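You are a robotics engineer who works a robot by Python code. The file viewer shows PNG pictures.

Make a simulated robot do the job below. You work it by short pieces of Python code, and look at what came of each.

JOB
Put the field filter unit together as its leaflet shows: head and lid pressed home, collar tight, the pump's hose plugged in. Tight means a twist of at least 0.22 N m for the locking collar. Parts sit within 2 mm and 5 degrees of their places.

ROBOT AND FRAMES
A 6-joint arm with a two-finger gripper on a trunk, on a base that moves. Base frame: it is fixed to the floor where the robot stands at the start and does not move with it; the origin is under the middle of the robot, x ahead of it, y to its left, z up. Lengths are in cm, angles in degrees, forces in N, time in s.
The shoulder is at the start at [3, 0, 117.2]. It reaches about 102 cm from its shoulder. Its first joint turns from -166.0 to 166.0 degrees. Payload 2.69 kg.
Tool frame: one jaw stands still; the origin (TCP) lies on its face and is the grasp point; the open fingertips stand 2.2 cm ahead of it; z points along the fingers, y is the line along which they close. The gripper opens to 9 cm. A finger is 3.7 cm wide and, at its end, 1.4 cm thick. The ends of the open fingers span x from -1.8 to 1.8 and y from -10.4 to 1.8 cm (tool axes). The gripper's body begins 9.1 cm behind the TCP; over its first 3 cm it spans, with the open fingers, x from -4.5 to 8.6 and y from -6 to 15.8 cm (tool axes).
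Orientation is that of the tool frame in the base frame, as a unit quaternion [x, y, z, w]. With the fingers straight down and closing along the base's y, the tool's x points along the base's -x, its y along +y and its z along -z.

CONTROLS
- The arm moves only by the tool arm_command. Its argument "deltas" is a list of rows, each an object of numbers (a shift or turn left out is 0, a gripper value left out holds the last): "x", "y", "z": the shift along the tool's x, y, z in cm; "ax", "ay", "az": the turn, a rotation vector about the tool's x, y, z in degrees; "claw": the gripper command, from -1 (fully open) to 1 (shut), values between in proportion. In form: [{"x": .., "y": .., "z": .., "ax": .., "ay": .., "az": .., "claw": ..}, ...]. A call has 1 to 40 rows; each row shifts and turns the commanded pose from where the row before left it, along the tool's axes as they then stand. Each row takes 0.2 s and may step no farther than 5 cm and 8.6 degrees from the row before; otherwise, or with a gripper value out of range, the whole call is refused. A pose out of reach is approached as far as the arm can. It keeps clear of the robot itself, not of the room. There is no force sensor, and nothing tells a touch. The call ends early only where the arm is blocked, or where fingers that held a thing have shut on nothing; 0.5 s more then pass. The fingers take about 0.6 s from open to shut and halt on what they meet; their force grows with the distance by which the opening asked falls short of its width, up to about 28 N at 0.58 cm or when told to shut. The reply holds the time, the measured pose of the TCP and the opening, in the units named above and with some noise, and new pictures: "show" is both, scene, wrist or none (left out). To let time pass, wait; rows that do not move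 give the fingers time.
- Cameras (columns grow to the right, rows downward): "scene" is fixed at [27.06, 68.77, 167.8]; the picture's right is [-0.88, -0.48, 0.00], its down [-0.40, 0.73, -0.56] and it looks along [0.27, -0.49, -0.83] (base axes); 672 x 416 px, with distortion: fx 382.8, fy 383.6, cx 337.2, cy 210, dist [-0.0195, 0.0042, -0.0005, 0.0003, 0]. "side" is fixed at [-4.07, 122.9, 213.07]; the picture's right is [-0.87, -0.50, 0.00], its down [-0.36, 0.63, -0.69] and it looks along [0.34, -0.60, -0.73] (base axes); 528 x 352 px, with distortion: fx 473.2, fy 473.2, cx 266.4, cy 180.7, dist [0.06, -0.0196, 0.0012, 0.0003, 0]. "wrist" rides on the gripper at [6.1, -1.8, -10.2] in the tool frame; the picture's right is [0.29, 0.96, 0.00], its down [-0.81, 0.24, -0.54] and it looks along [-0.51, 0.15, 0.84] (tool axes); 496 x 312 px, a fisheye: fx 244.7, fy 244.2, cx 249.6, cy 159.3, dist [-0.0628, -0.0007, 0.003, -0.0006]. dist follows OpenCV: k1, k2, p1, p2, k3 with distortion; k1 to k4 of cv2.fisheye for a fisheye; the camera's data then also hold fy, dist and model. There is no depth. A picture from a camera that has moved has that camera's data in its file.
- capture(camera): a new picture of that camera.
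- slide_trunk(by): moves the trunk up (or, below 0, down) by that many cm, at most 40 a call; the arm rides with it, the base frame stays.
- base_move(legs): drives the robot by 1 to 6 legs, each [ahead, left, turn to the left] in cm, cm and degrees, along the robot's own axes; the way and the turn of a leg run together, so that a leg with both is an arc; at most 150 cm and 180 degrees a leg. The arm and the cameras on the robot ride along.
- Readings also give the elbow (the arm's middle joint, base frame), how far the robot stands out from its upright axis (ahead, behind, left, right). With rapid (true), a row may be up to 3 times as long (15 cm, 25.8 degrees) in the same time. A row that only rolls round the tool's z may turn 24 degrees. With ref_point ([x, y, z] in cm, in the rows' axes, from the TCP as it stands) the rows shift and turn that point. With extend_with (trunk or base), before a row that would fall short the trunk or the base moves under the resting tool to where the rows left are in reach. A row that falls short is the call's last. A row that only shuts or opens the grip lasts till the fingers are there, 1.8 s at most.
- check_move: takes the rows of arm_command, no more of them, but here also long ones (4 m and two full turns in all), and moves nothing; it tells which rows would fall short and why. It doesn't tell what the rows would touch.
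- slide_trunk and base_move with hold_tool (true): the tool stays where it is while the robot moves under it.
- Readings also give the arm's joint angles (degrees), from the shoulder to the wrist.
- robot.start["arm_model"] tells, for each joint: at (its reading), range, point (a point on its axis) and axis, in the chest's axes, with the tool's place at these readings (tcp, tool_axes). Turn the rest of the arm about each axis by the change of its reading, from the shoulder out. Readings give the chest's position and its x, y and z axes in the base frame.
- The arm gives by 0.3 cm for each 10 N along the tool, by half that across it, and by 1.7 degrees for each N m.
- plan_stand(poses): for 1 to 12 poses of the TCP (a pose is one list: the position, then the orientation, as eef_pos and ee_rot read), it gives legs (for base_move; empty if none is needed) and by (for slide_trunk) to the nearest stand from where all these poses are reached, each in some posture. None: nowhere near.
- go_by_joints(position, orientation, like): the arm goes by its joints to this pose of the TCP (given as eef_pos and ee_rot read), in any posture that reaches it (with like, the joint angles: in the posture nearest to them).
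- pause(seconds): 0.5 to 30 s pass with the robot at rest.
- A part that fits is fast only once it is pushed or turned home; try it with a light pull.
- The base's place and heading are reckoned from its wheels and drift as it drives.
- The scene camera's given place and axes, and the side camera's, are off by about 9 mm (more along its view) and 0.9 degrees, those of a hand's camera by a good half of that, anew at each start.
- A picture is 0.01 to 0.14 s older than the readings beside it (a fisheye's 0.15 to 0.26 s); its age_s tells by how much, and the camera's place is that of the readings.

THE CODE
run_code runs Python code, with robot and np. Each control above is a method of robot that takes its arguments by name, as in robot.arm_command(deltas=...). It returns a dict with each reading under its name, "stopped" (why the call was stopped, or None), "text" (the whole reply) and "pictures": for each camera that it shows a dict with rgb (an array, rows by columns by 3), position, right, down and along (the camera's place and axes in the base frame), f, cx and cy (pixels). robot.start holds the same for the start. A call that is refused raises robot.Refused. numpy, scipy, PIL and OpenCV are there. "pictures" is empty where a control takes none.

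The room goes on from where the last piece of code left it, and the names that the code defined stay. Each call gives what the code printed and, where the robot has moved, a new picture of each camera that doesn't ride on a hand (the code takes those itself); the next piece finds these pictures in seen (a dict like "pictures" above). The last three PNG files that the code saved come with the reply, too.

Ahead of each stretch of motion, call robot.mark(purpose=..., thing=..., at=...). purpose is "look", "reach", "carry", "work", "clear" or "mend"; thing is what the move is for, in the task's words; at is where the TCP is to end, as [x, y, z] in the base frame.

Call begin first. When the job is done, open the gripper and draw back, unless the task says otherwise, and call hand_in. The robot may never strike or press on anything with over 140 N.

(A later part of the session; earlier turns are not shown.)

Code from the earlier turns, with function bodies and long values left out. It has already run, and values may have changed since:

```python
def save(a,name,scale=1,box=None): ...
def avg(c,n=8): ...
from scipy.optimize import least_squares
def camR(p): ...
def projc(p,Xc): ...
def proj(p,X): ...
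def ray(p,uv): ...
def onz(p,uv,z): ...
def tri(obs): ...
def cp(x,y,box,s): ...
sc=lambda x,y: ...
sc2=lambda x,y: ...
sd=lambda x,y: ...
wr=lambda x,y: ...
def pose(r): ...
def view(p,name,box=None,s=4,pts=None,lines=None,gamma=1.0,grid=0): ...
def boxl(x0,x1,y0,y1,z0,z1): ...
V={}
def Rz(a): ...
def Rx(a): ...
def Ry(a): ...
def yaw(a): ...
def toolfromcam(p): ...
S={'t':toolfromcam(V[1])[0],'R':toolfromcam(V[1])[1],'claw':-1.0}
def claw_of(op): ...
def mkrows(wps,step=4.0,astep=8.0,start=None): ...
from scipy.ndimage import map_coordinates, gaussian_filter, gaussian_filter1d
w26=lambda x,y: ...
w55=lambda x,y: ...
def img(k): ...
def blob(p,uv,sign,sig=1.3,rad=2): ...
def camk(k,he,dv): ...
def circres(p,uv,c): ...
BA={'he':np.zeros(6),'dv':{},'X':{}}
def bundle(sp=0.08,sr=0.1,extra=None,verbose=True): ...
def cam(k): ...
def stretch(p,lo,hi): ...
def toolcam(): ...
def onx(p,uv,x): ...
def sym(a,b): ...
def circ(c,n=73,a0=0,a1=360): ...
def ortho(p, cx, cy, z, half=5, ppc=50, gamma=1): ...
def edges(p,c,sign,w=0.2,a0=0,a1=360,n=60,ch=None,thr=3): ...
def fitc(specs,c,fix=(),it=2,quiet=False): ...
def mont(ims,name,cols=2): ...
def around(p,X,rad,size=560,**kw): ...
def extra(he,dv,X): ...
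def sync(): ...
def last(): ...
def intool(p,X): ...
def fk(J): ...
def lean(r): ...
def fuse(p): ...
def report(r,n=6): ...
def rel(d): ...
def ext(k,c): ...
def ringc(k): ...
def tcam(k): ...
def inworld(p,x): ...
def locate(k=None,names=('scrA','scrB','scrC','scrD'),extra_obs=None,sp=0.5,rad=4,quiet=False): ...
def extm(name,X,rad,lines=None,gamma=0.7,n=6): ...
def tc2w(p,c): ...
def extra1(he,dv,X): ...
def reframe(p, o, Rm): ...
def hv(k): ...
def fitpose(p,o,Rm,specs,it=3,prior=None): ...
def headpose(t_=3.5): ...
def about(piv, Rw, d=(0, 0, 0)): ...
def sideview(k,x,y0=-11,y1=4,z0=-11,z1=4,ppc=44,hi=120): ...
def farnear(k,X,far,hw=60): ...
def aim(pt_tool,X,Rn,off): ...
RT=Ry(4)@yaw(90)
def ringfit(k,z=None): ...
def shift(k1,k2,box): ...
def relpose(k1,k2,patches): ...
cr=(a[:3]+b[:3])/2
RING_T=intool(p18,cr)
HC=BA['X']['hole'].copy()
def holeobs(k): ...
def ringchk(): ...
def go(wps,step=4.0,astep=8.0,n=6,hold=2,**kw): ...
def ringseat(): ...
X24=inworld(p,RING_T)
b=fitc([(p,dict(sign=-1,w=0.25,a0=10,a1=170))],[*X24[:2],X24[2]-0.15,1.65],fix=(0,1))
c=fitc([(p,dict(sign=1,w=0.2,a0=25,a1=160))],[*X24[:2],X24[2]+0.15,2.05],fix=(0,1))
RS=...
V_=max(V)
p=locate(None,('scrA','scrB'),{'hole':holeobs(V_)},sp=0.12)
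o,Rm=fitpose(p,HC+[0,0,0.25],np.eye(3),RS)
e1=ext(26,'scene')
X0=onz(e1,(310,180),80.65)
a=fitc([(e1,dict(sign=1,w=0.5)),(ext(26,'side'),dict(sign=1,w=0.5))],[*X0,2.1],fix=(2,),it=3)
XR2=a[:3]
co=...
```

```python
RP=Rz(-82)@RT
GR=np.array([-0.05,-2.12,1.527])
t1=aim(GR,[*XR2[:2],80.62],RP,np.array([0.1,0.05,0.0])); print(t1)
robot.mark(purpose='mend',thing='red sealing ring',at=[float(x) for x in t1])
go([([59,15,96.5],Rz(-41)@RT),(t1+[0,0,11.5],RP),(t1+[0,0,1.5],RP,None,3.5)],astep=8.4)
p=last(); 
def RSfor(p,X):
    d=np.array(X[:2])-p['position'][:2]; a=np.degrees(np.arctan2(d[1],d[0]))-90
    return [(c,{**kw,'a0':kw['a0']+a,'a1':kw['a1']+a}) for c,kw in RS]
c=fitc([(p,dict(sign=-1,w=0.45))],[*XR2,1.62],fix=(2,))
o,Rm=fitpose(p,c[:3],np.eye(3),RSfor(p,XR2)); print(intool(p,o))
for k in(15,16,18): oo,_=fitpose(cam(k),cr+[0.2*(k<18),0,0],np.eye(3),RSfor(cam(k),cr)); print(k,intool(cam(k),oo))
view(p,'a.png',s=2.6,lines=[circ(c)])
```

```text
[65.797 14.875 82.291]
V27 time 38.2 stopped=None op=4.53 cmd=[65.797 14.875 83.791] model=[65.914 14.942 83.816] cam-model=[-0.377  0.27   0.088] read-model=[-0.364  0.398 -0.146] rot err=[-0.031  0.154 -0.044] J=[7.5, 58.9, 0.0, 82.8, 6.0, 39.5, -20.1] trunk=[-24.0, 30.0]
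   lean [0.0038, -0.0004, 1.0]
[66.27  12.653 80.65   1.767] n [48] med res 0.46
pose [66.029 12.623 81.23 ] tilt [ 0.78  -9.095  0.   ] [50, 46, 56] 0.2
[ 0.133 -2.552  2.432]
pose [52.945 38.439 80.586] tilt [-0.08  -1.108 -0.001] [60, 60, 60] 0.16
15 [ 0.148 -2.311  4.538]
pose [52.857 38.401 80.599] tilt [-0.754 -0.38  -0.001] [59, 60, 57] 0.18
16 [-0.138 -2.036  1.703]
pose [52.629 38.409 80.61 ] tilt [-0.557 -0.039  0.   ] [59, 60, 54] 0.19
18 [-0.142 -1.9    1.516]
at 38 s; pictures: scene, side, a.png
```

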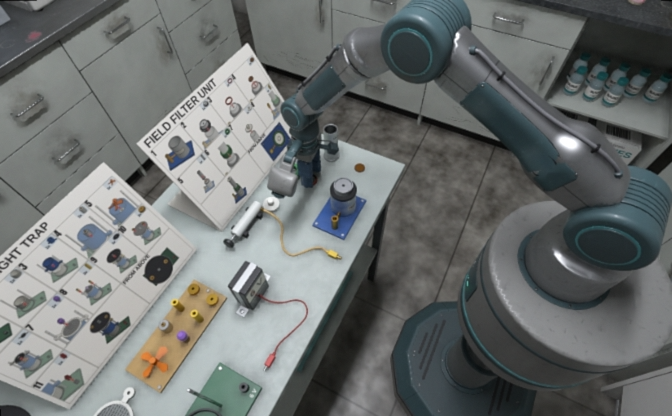

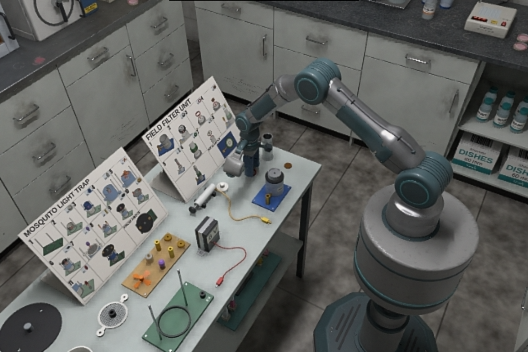

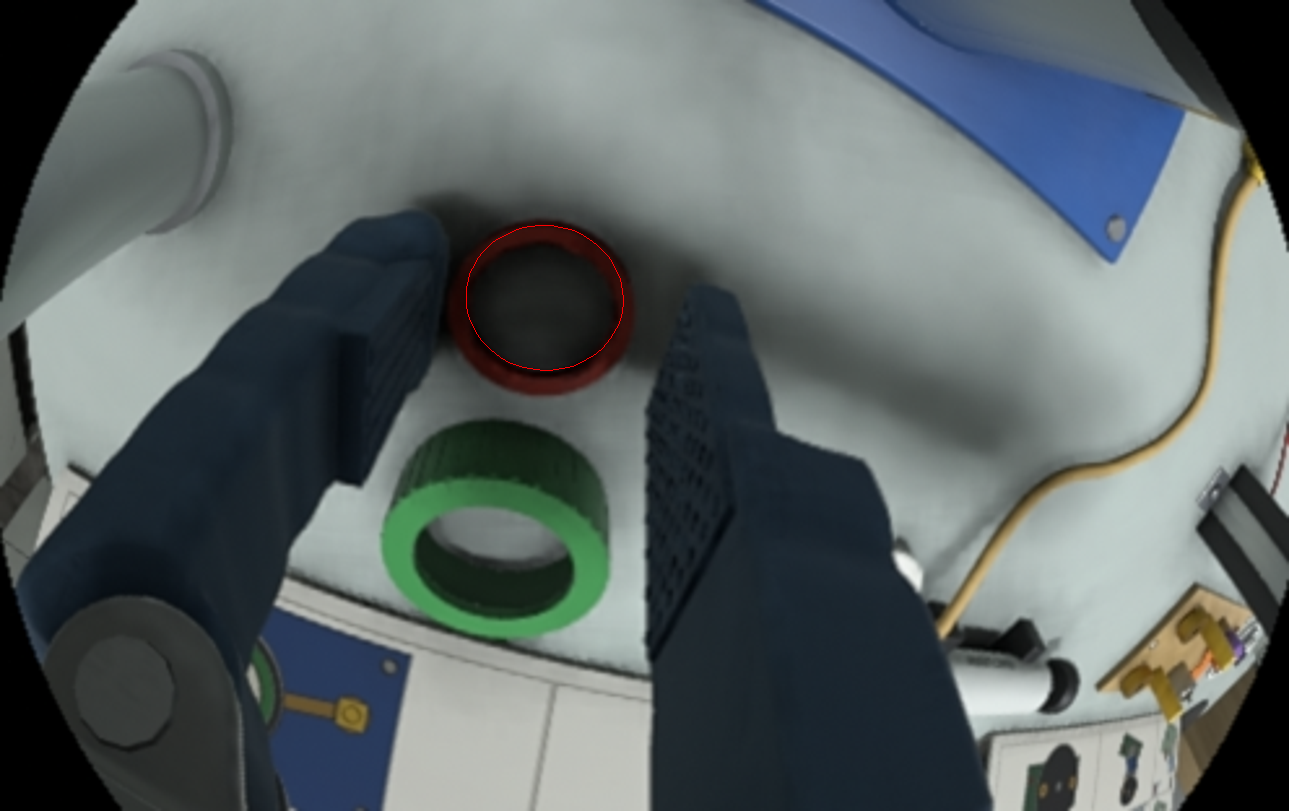

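```python
def redimg(p):
    a=np.asarray(p['rgb'],float)+2; q=dict(p); v=np.clip((a[...,0]-a[...,1])/(a[...,0]+a[...,1]),-0.1,1)*255
    q['rgb']=np.repeat(v[...,None],3,2); return q
def ridge(p,X,r0=1.85,w=0.6,n=48,skip=()):
    a_=np.asarray(p['rgb'],float); g=a_[...,0]-0.5*(a_[...,1]+a_[...,2]); X=np.array(X,float)
    for it in range(3):
        Q=[]
        for a in np.linspace(0,2*np.pi,n,endpoint=False):
            rs=np.linspace(r0-w,r0+w,61); P_=np.c_[X[0]+rs*np.cos(a),X[1]+rs*np.sin(a),np.full(61,X[2])]; uv=proj(p,P_)
            v=map_coordinates(g,[uv[:,1],uv[:,0]],order=1); v=np.clip(v-0.4*v.max(),0,None)
            if v.max()>4: Q.append((P_*v[:,None]).sum(0)/v.sum())
        Q=np.array(Q); s=least_squares(lambda x:np.hypot(Q[:,0]-x[0],Q[:,1]-x[1])-x[2],[X[0],X[1],r0],loss='cauchy',f_scale=0.03); X[:2]=s.x[:2]
    return X,s.x[2]
V[27]['rgb']=avg('wrist',16)['rgb']
for k,X in((15,[52.95,38.44,80.6]),(16,[52.86,38.4,80.6]),(18,[52.63,38.41,80.6]),(27,[66.5,12.65,80.6])):
    X_,r_=ridge(cam(k),X); print(k,X_,r_,intool(cam(k),X_))
p=cam(27); print(onz(p,blob(p,w26(1116,229),1,3,2),81.35)-BA['X']['scrC'])
cc=fitc([(p,dict(sign=1,w=0.5,a0=-60,a1=80))],co+[0.3,-0.3,0,0],fix=(2,),it=3)
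view(p,'a.png',(130,70,270,260),6,gamma=0.5,lines=[circ([*X_,r_]),circ(cc),circ([*cc[:2],80.4,cc[3]])])
```

```text
15 [52.96  38.473 80.6  ] 1.903942210679473 [ 0.114 -2.326  4.524]
16 [52.861 38.459 80.6  ] 1.9080153530039379 [-0.196 -2.04   1.702]
18 [52.615 38.471 80.6  ] 1.9103116976169057 [-0.205 -1.886  1.528]
27 [66.605 12.713 80.6  ] 1.8998790491727366 [-0.452 -2.586  3.059]
[ 0.206 -0.344 -0.002]
[72.921 13.685 82.56   3.018] n [41] med res 0.25
at 38 s; pictures: a.png
```

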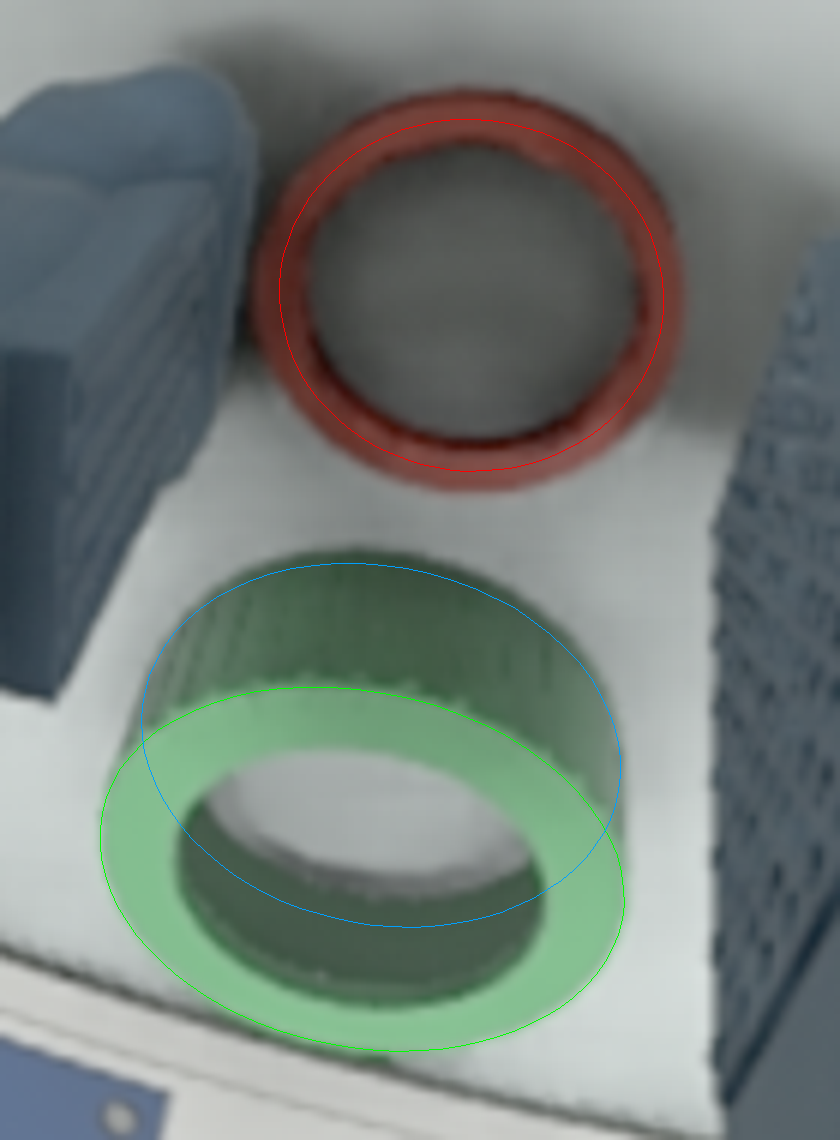

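```python
def dtool(p,now,want): return p['Rt']@(np.array(now,float)-np.array(want,float))
d=dtool(p,[-0.43,-2.59,3.09],[-0.05,-2.17,1.53]); print(d)
go([(rel([d[0],d[1],-0.7]),None),(rel(d),None,None,0.45)],n=14)
p=last(); X_,r_=ridge(p,[66.6,12.7,80.6]); print(X_,r_,intool(p,X_))
view(p,'a.png',(100,50,320,210),5.8,gamma=0.5); extm('b.png',[66,13,82],6)
```

```text
[ 0.415 -0.255 -1.586]
V28 time 39.2 stopped=None op=4.53 cmd=[66.212 14.62  82.205] model=[66.327 14.679 82.228] cam-model=[-0.283  0.07   0.127] read-model=[-0.297  0.181 -0.158] rot err=[-0.023  0.04   0.009] J=[7.8, 61.1, 0.0, 80.8, 6.0, 39.2, -20.5] trunk=[-24.0, 30.0]
   lean [0.0038, -0.0005, 1.0]
[66.511 12.856 80.6  ] 1.8994418959383041 [ 0.017 -1.962  1.521]
at 39 s; pictures: scene, side, a.png, b.png
```

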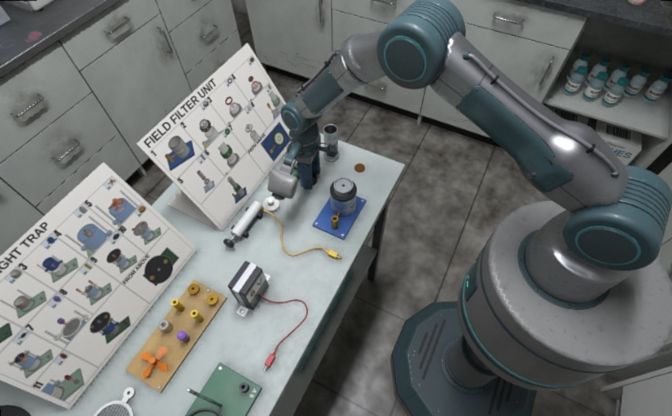

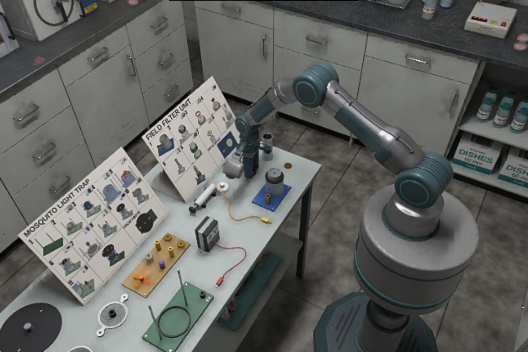

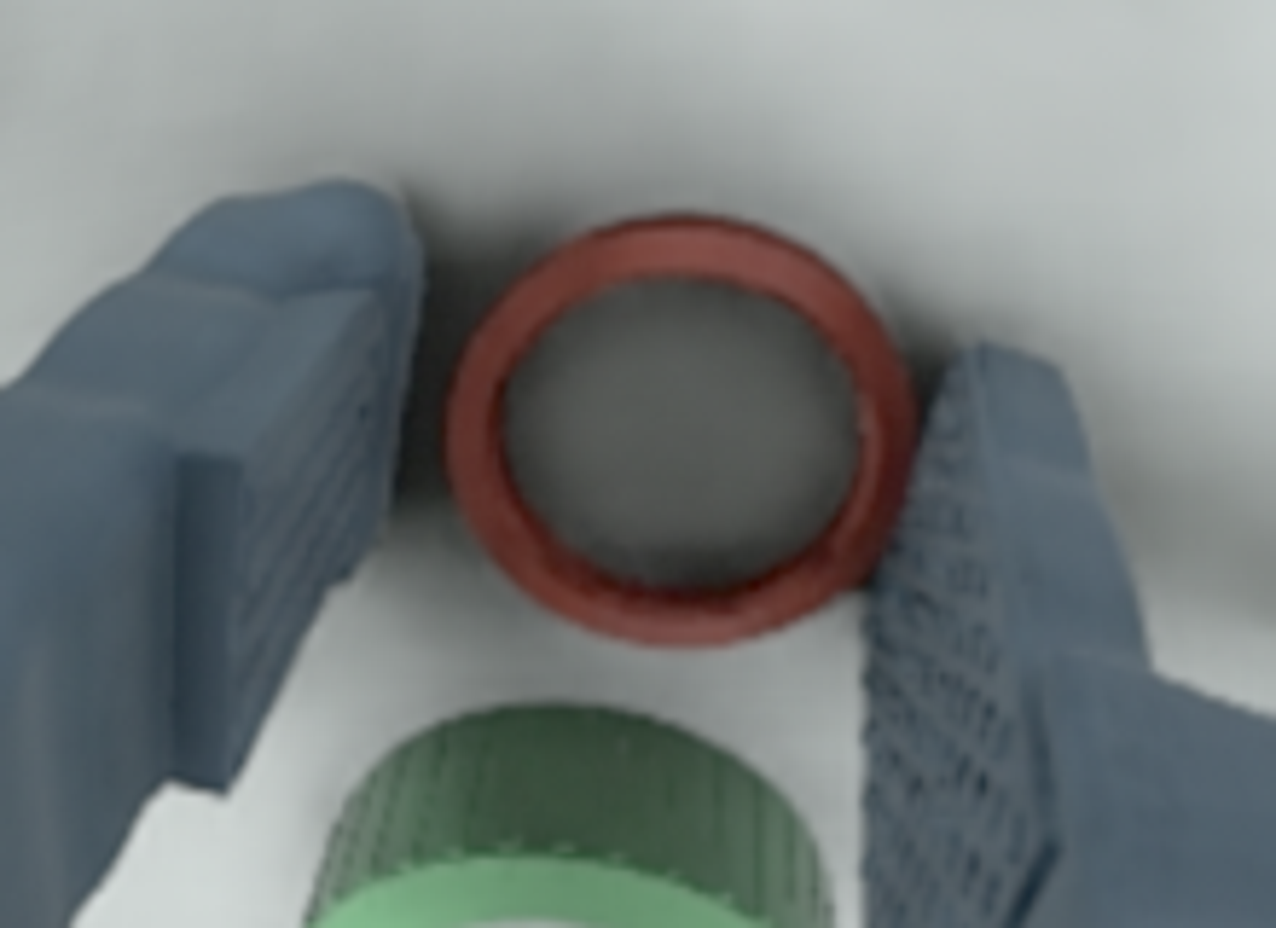

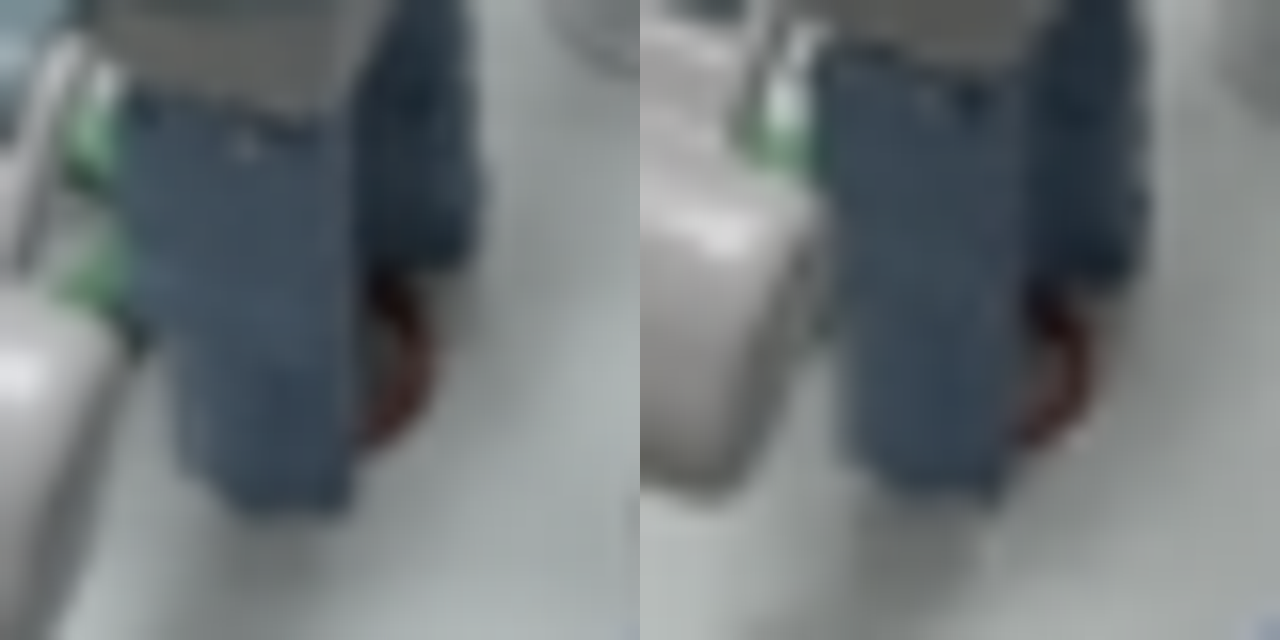

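```python
go([(rel([0,0,0]),None,3.7)],hold=0,n=10)
p=last(); X_,r_=ridge(p,X_); print(X_,r_,intool(p,X_))
go([(rel([0,0,0.8]),None),(rel([0,0,4]),None)],hold=1,n=10)
p=last(); view(p,'a.png',(100,50,320,210),5.8,gamma=0.5)
```

```text
V29 time 40.0 stopped=None op=3.68 cmd=[66.212 14.62  82.205] model=[66.278 14.695 82.269] cam-model=[-0.218 -0.021  0.336] read-model=[-0.188  0.025  0.221] rot err=[-0.634 -0.112 -0.16 ] J=[7.6, 60.8, 0.0, 81.0, 5.2, 38.9, -19.6] trunk=[-24.0, 30.0]
   lean [0.0032, -0.0003, 1.0]
[66.454 12.898 80.6  ] 1.8948799819404634 [ 0.028 -1.904  1.628]
V30 time 41.2 stopped=None op=3.79 cmd=[66.212 14.62  86.205] model=[66.339 14.677 86.221] cam-model=[-0.111  0.126  0.102] read-model=[-0.139  0.023  0.009] rot err=[-0.27   0.117 -0.115] J=[7.8, 56.9, 0.0, 82.1, 5.4, 42.0, -19.7] trunk=[-24.0, 30.0]
   lean [0.0039, -0.0005, 1.0]
at 41 s; pictures: scene, side, a.png
```

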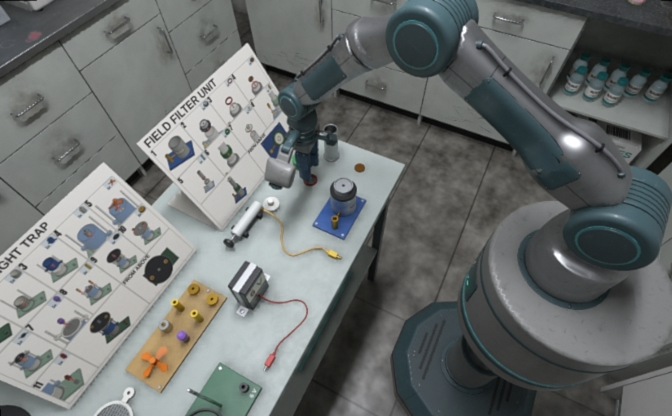

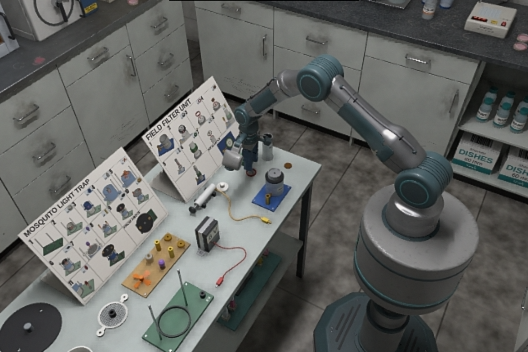

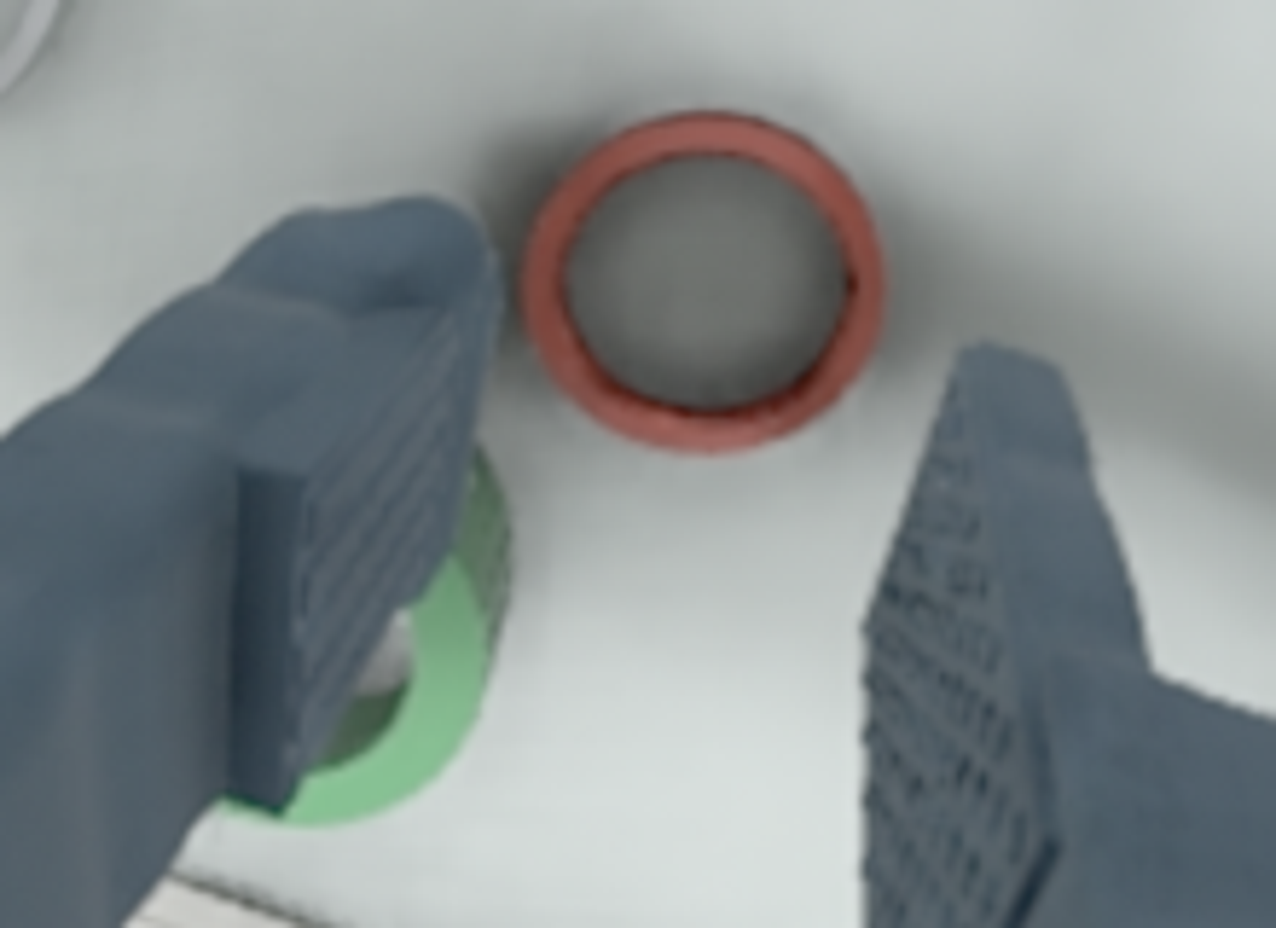

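```python
X_,r_=ridge(p,[66.45,12.9,80.6]); print(X_,r_)
RT6=Ry(6)@yaw(90); RP6=Rz(-82)@RT6
tip=np.array([0,0,1.9]); tipw=V[28]['tc']+RP@tip+[-0.02,0.15,-0.3]
t1=tipw-RP6@tip
go([(t1+[0,0,1.3],RP6,4.55,1.6),(t1,None,None,0.45)],n=12)
p=last(); X_,r_=ridge(p,X_); print(X_,r_,intool(p,X_))
view(p,'a.png',(100,50,320,210),5.8,gamma=0.5)
```

```text
[66.422 12.872 80.6  ] 1.878837924984625
V31 time 42.9 stopped=None op=4.57 cmd=[66.201 14.704 81.899] model=[65.948 14.862 82.229] cam-model=[ 0.43  -0.036  1.479] read-model=[ 0.482 -0.012  1.331] rot err=[-3.718 -2.142 -0.74 ] J=[7.2, 59.8, 0.0, 81.6, 4.1, 37.7, -17.8] trunk=[-24.0, 30.0]
   lean [-0.0007, 0.0007, 1.0]
[65.547 12.796 80.6  ] 1.730012917631261 [ 0.799 -2.046  1.831]
at 43 s; pictures: scene, side, a.png
```

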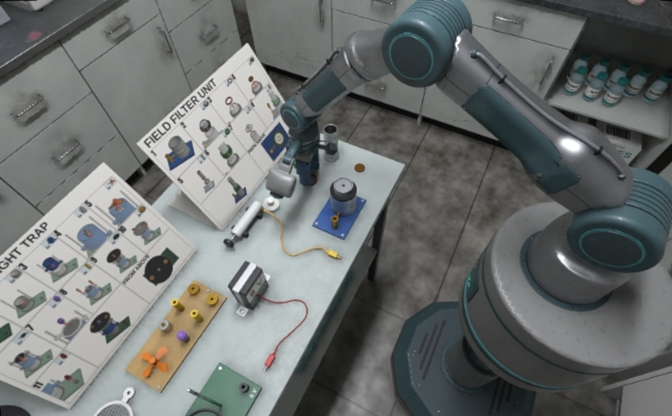

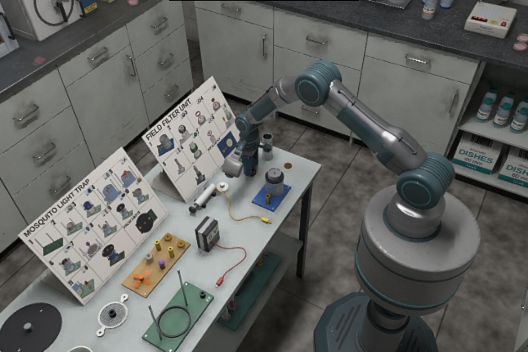

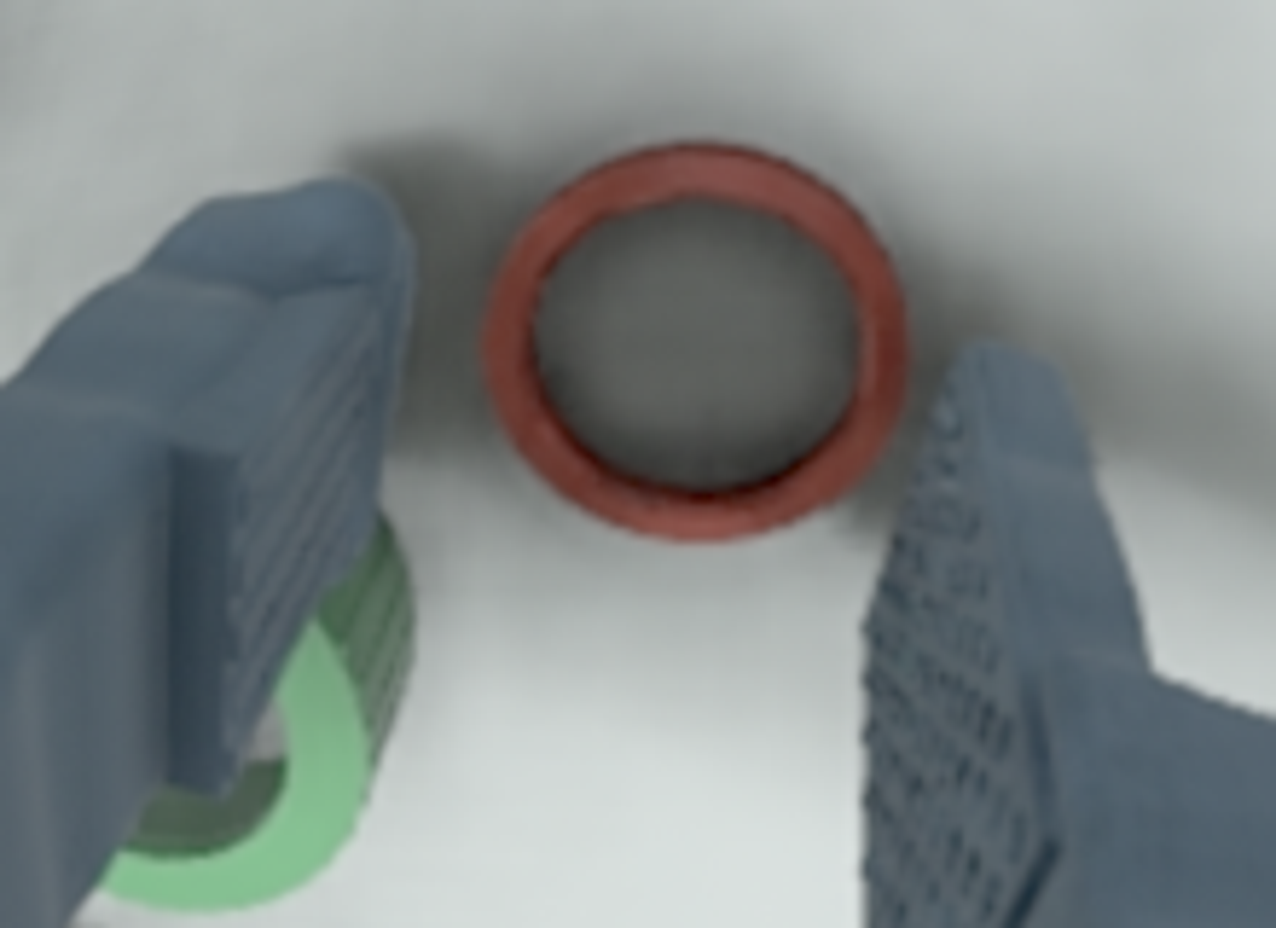

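```python
mont([view(V[k],None,s=1.35,gamma=0.7) for k in(27,28,29,30,31)],'a.png')
extm('b.png',[67,12,84],12)
mont([around(ext(28,c),[67,12,84],12,size=640,gamma=0.7) for c in('scene','side')],'c.png')
```

```text
at 43 s; pictures: a.png, b.png, c.png
```

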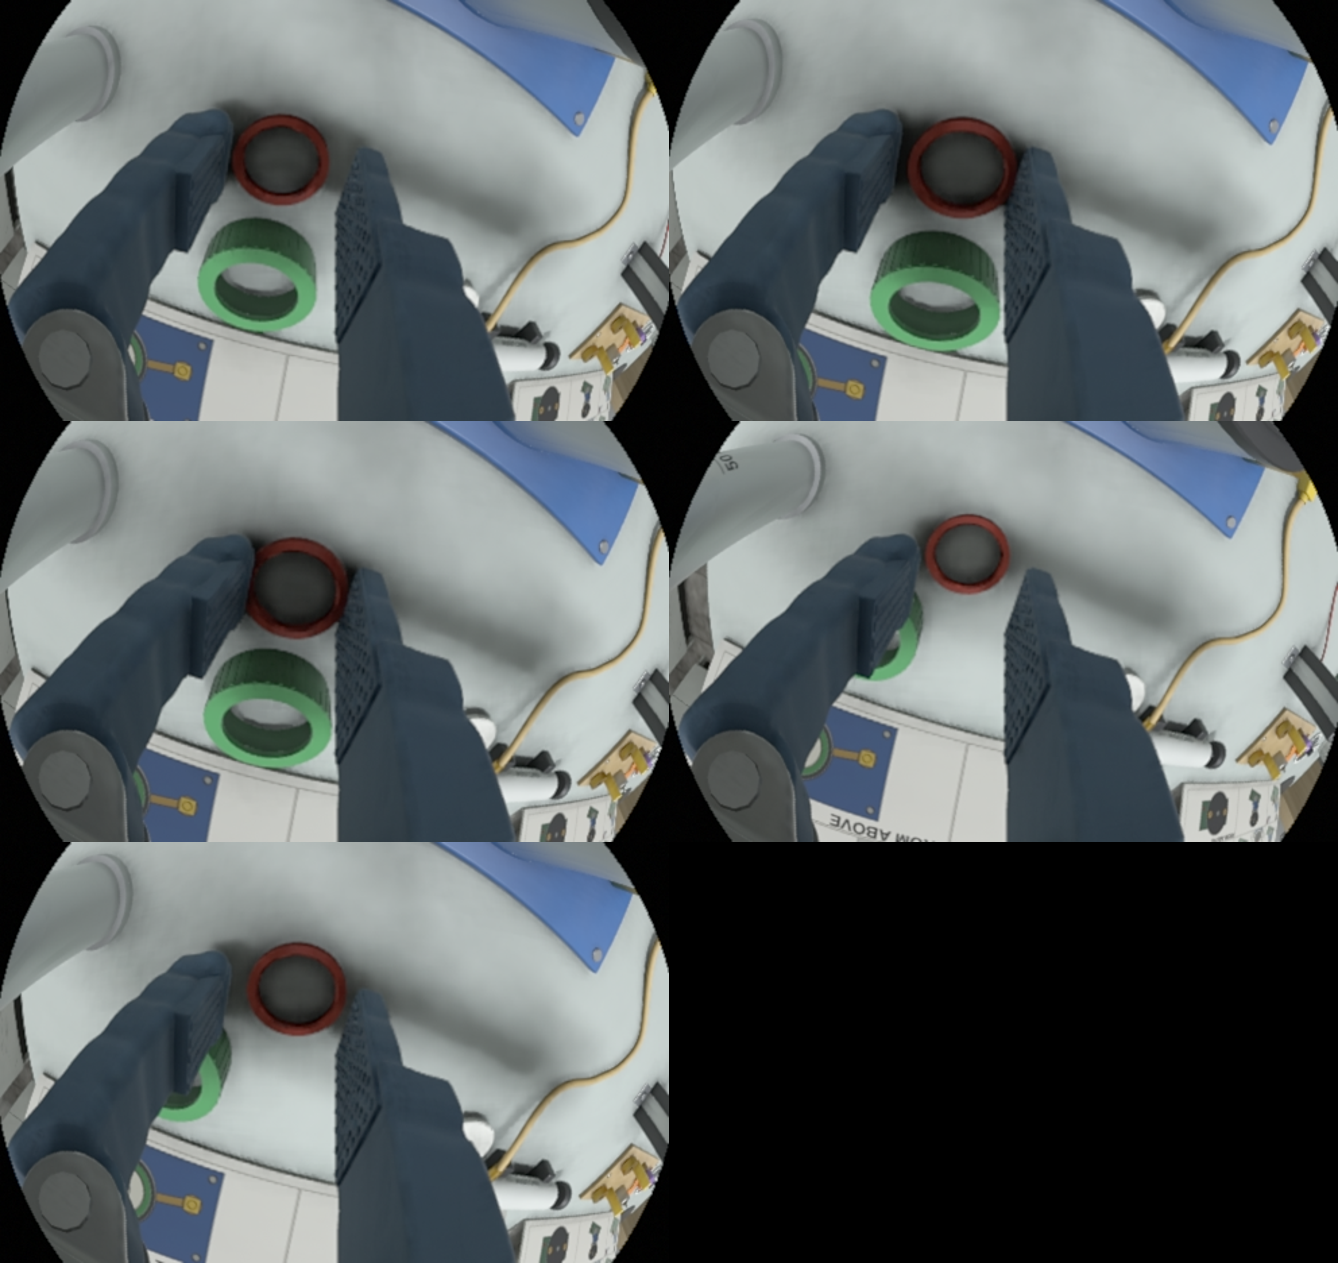

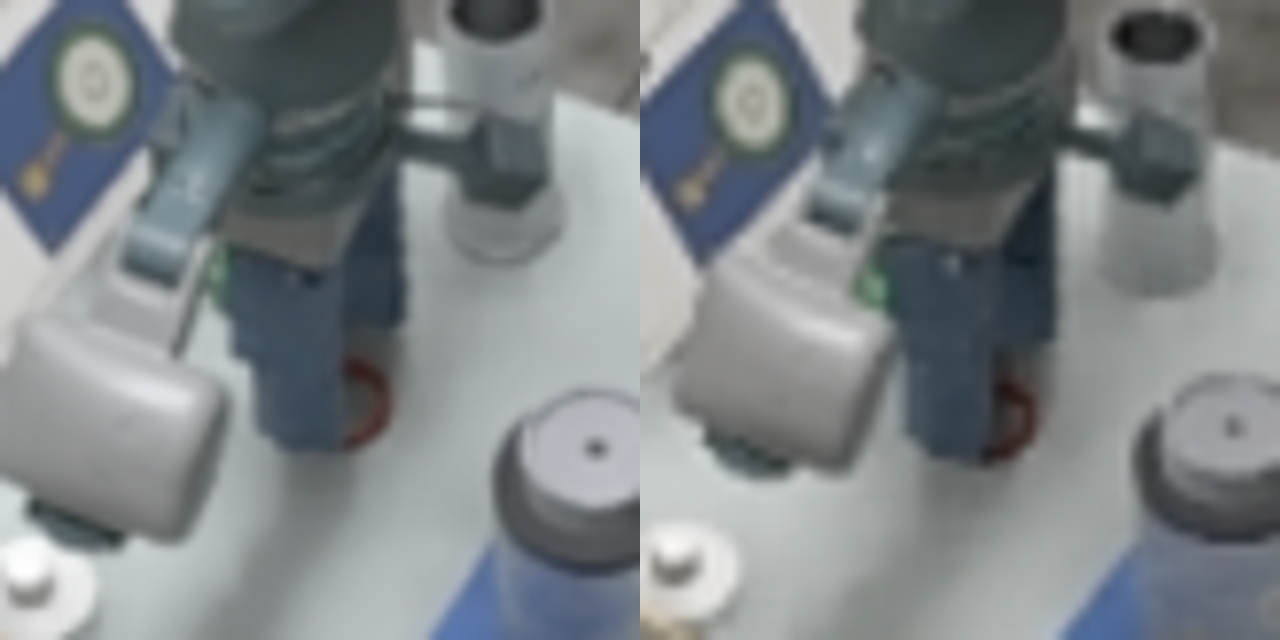

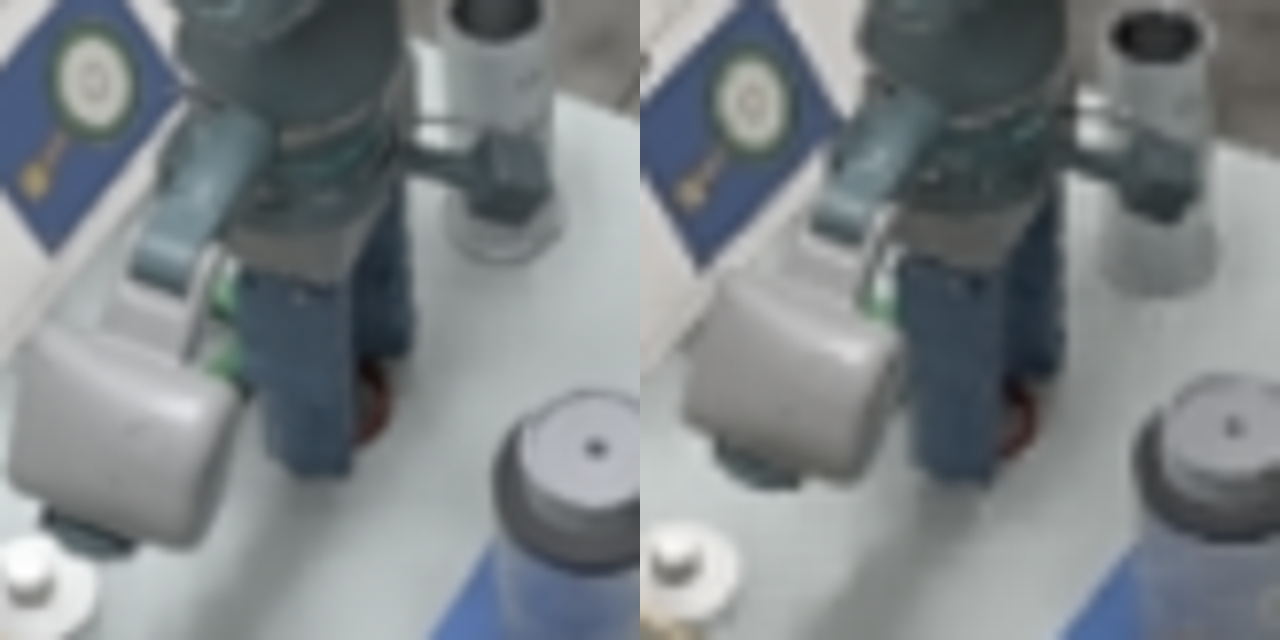

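```python
p=cam(30); 
uv=[cp(x,y,(100,50),5.8) for x,y in((225,803),(260,819),(310,826),(370,815),(430,778),(470,722),(484,660),(472,590))]
s=least_squares(lambda x:circres(p,np.array(uv),np.array([x[0],x[1],82.56,3.0])),[71.5,9.5]); print(s.x,s.fun)
robot.mark(purpose='mend',thing='red sealing ring',at=[66.2,14.7,85.5])
go([(rel([0,0,3.4]),None,None,1.8)],n=10)
p=last(); X_,r_=ridge(p,[66.42,12.87,80.6]); print(X_,r_)
view(p,'a.png',s=2.6,lines=[circ([*s.x,82.56,3.0])],gamma=0.7)
```

```text
[71.67   9.032] [ 1.233 -0.007 -0.611 -0.499  0.026  0.173  0.061  0.22 ]
V32 time 43.9 stopped=None op=4.63 cmd=[66.201 14.704 85.299] model=[66.345 14.762 85.302] cam-model=[ 0.023 -0.09   0.263] read-model=[ 0.075 -0.112  0.018] rot err=[-0.182 -0.127 -0.046] J=[8.5, 58.3, 0.0, 81.0, 8.4, 42.4, -22.7] trunk=[-24.0, 30.0]
   lean [0.0041, -0.0005, 1.0]
[66.354 12.897 80.6  ] 1.876882861926772
at 44 s; pictures: scene, side, a.png
```

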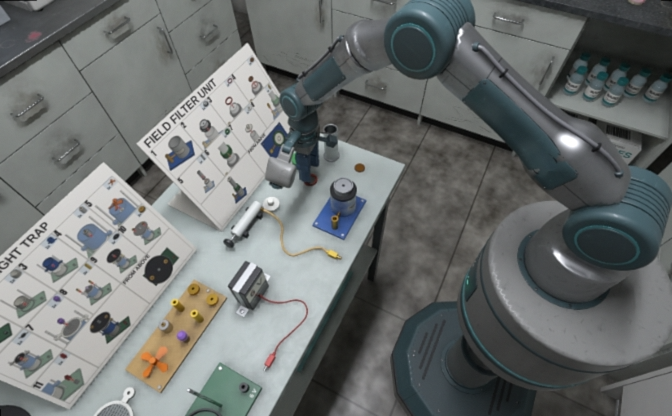

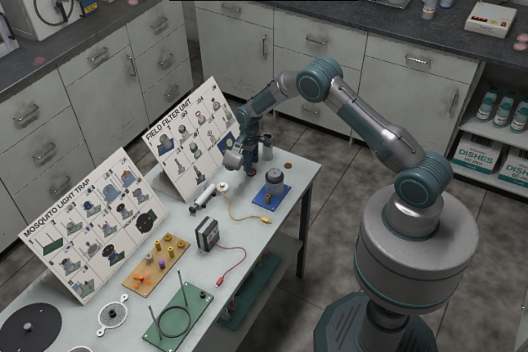

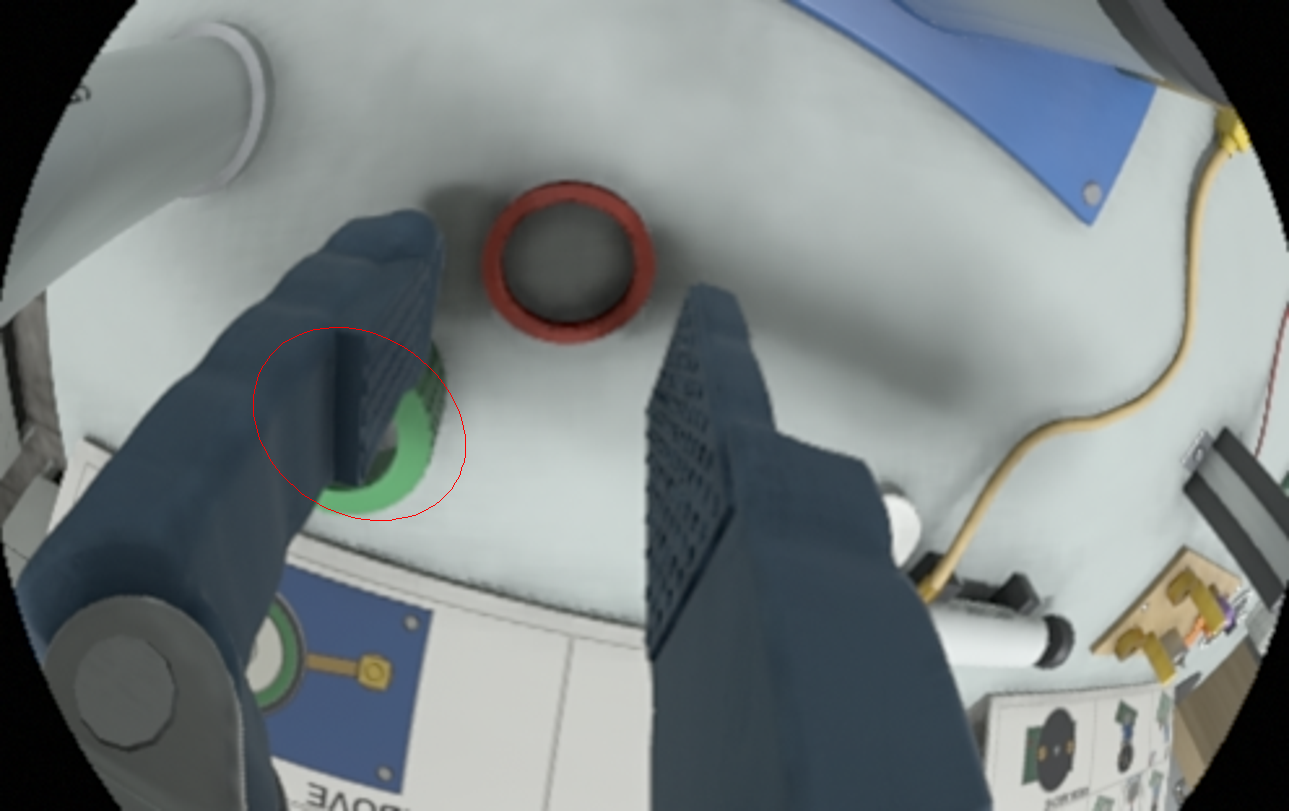

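```python
uv=[w26(x,y) for x,y in((320,506),(350,514),(385,507),(412,488),(428,462),(431,430),(422,402))]
s=least_squares(lambda x:circres(p,np.array(uv),np.array([x[0],x[1],82.56,3.0])),[71.5,9.5]); print(s.x,s.fun)
RP6=Rz(-100)@RT6
off=p['tt']-S['t']
GR6=np.array([-0.05,-2.15,1.46])
t1=aim(GR6,[66.39,12.88,80.5],RP6,off); print(t1)
robot.mark(purpose='mend',thing='red sealing ring',at=[float(x) for x in t1])
go([(t1+[0,0,2.6],RP6),(t1+[0,0,0.7],None,None,1.0)],n=10)
p=last(); X_,r_=ridge(p,[66.42,12.87,80.6]); print(X_,r_,intool(p,X_))
view(p,'a.png',s=2.6,gamma=0.7)
```

```text
[71.741  8.127] [ 0.767 -0.556 -0.125  0.246 -0.12  -0.228  0.379]
[66.537 14.805 82.121]
V33 time 45.4 stopped=None op=4.63 cmd=[66.537 14.805 82.821] model=[66.67  14.863 82.831] cam-model=[-0.068 -0.124  0.174] read-model=[-0.12  -0.103  0.019] rot err=[ 0.257 -0.195 -0.165] J=[8.7, 60.3, 0.0, 81.4, 10.2, 38.2, -6.6] trunk=[-24.0, 30.0]
   lean [0.004, -0.0005, 1.0]
[66.438 12.958 80.6  ] 1.8897727082731137 [-0.111 -2.126  2.045]
at 45 s; pictures: scene, side, a.png
```

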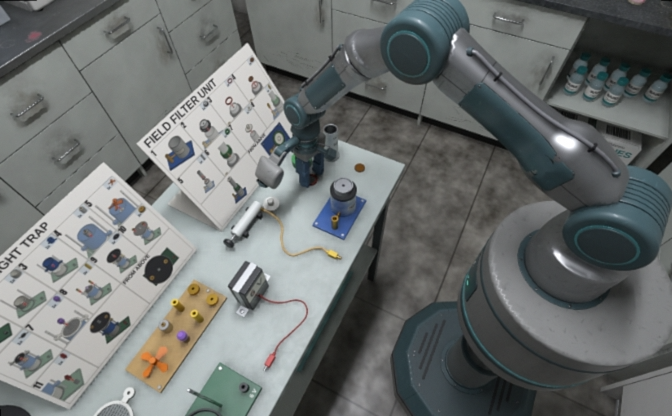

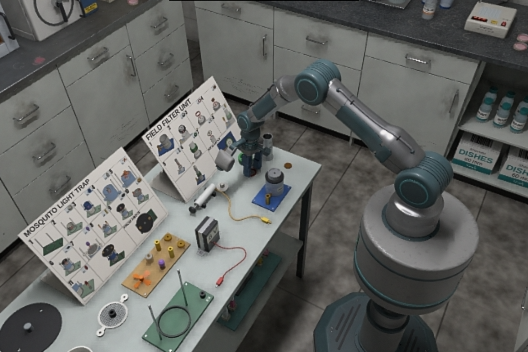

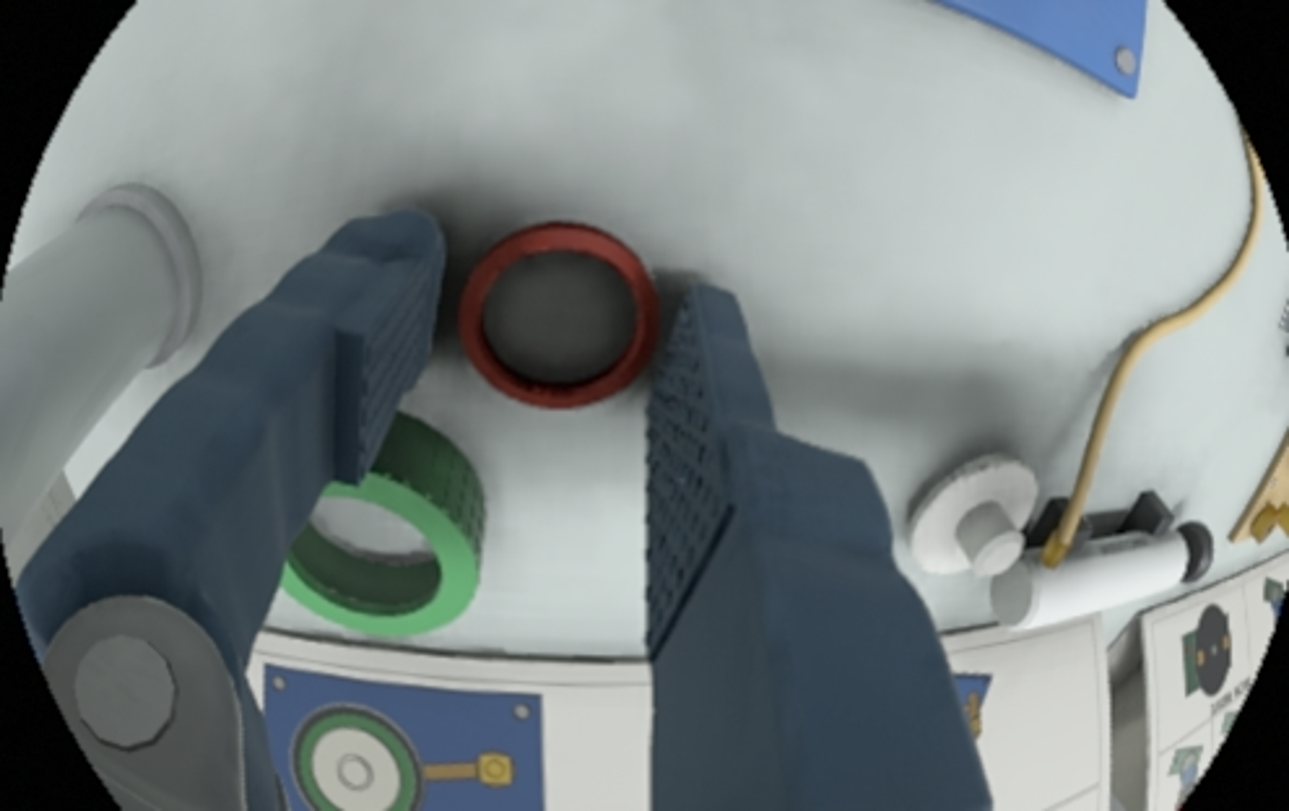

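```python
go([(rel([0.05,0.05,-0.9]),None,None,0.45)],n=12)
p=relpose(33,34,[((424,14,442,34),81.35),((195,80,238,100),80.75),((195,142,238,162),80.75),((368,200,400,226),83),((178,284,204,306),84),((150,225,190,248),82.6),((40,65,78,100),81)])
X_,r_=ridge(p,X_); print(X_,r_,intool(p,X_),p['tt'])
view(p,'a.png',(100,50,320,210),5.8,gamma=0.5)
```

```text
V34 time 46.5 stopped=None op=4.63 cmd=[66.587 14.855 81.921] model=[66.67  14.922 81.971] cam-model=[-0.033 -0.17   0.439] read-model=[-0.04  -0.162  0.349] rot err=[-0.534 -0.194  0.007] J=[8.3, 61.0, 0.0, 81.2, 9.0, 37.5, -5.4] trunk=[-24.0, 30.0]
   lean [0.0034, -0.0004, 1.0]
moved [ 0.021  0.041 -0.531] turned [-0.393 -0.081  0.169] res [ 0.   -0.03  0.53 -0.03 -0.04 -0.51 -0.06  0.07  0.06 -0.06 -1.37  1.54  0.03  0.11]
[66.453 12.959 80.6  ] 1.8994948341387192 [-0.103 -2.099  1.527] [66.678 14.88  82.335]
at 47 s; pictures: scene, side, a.png
```

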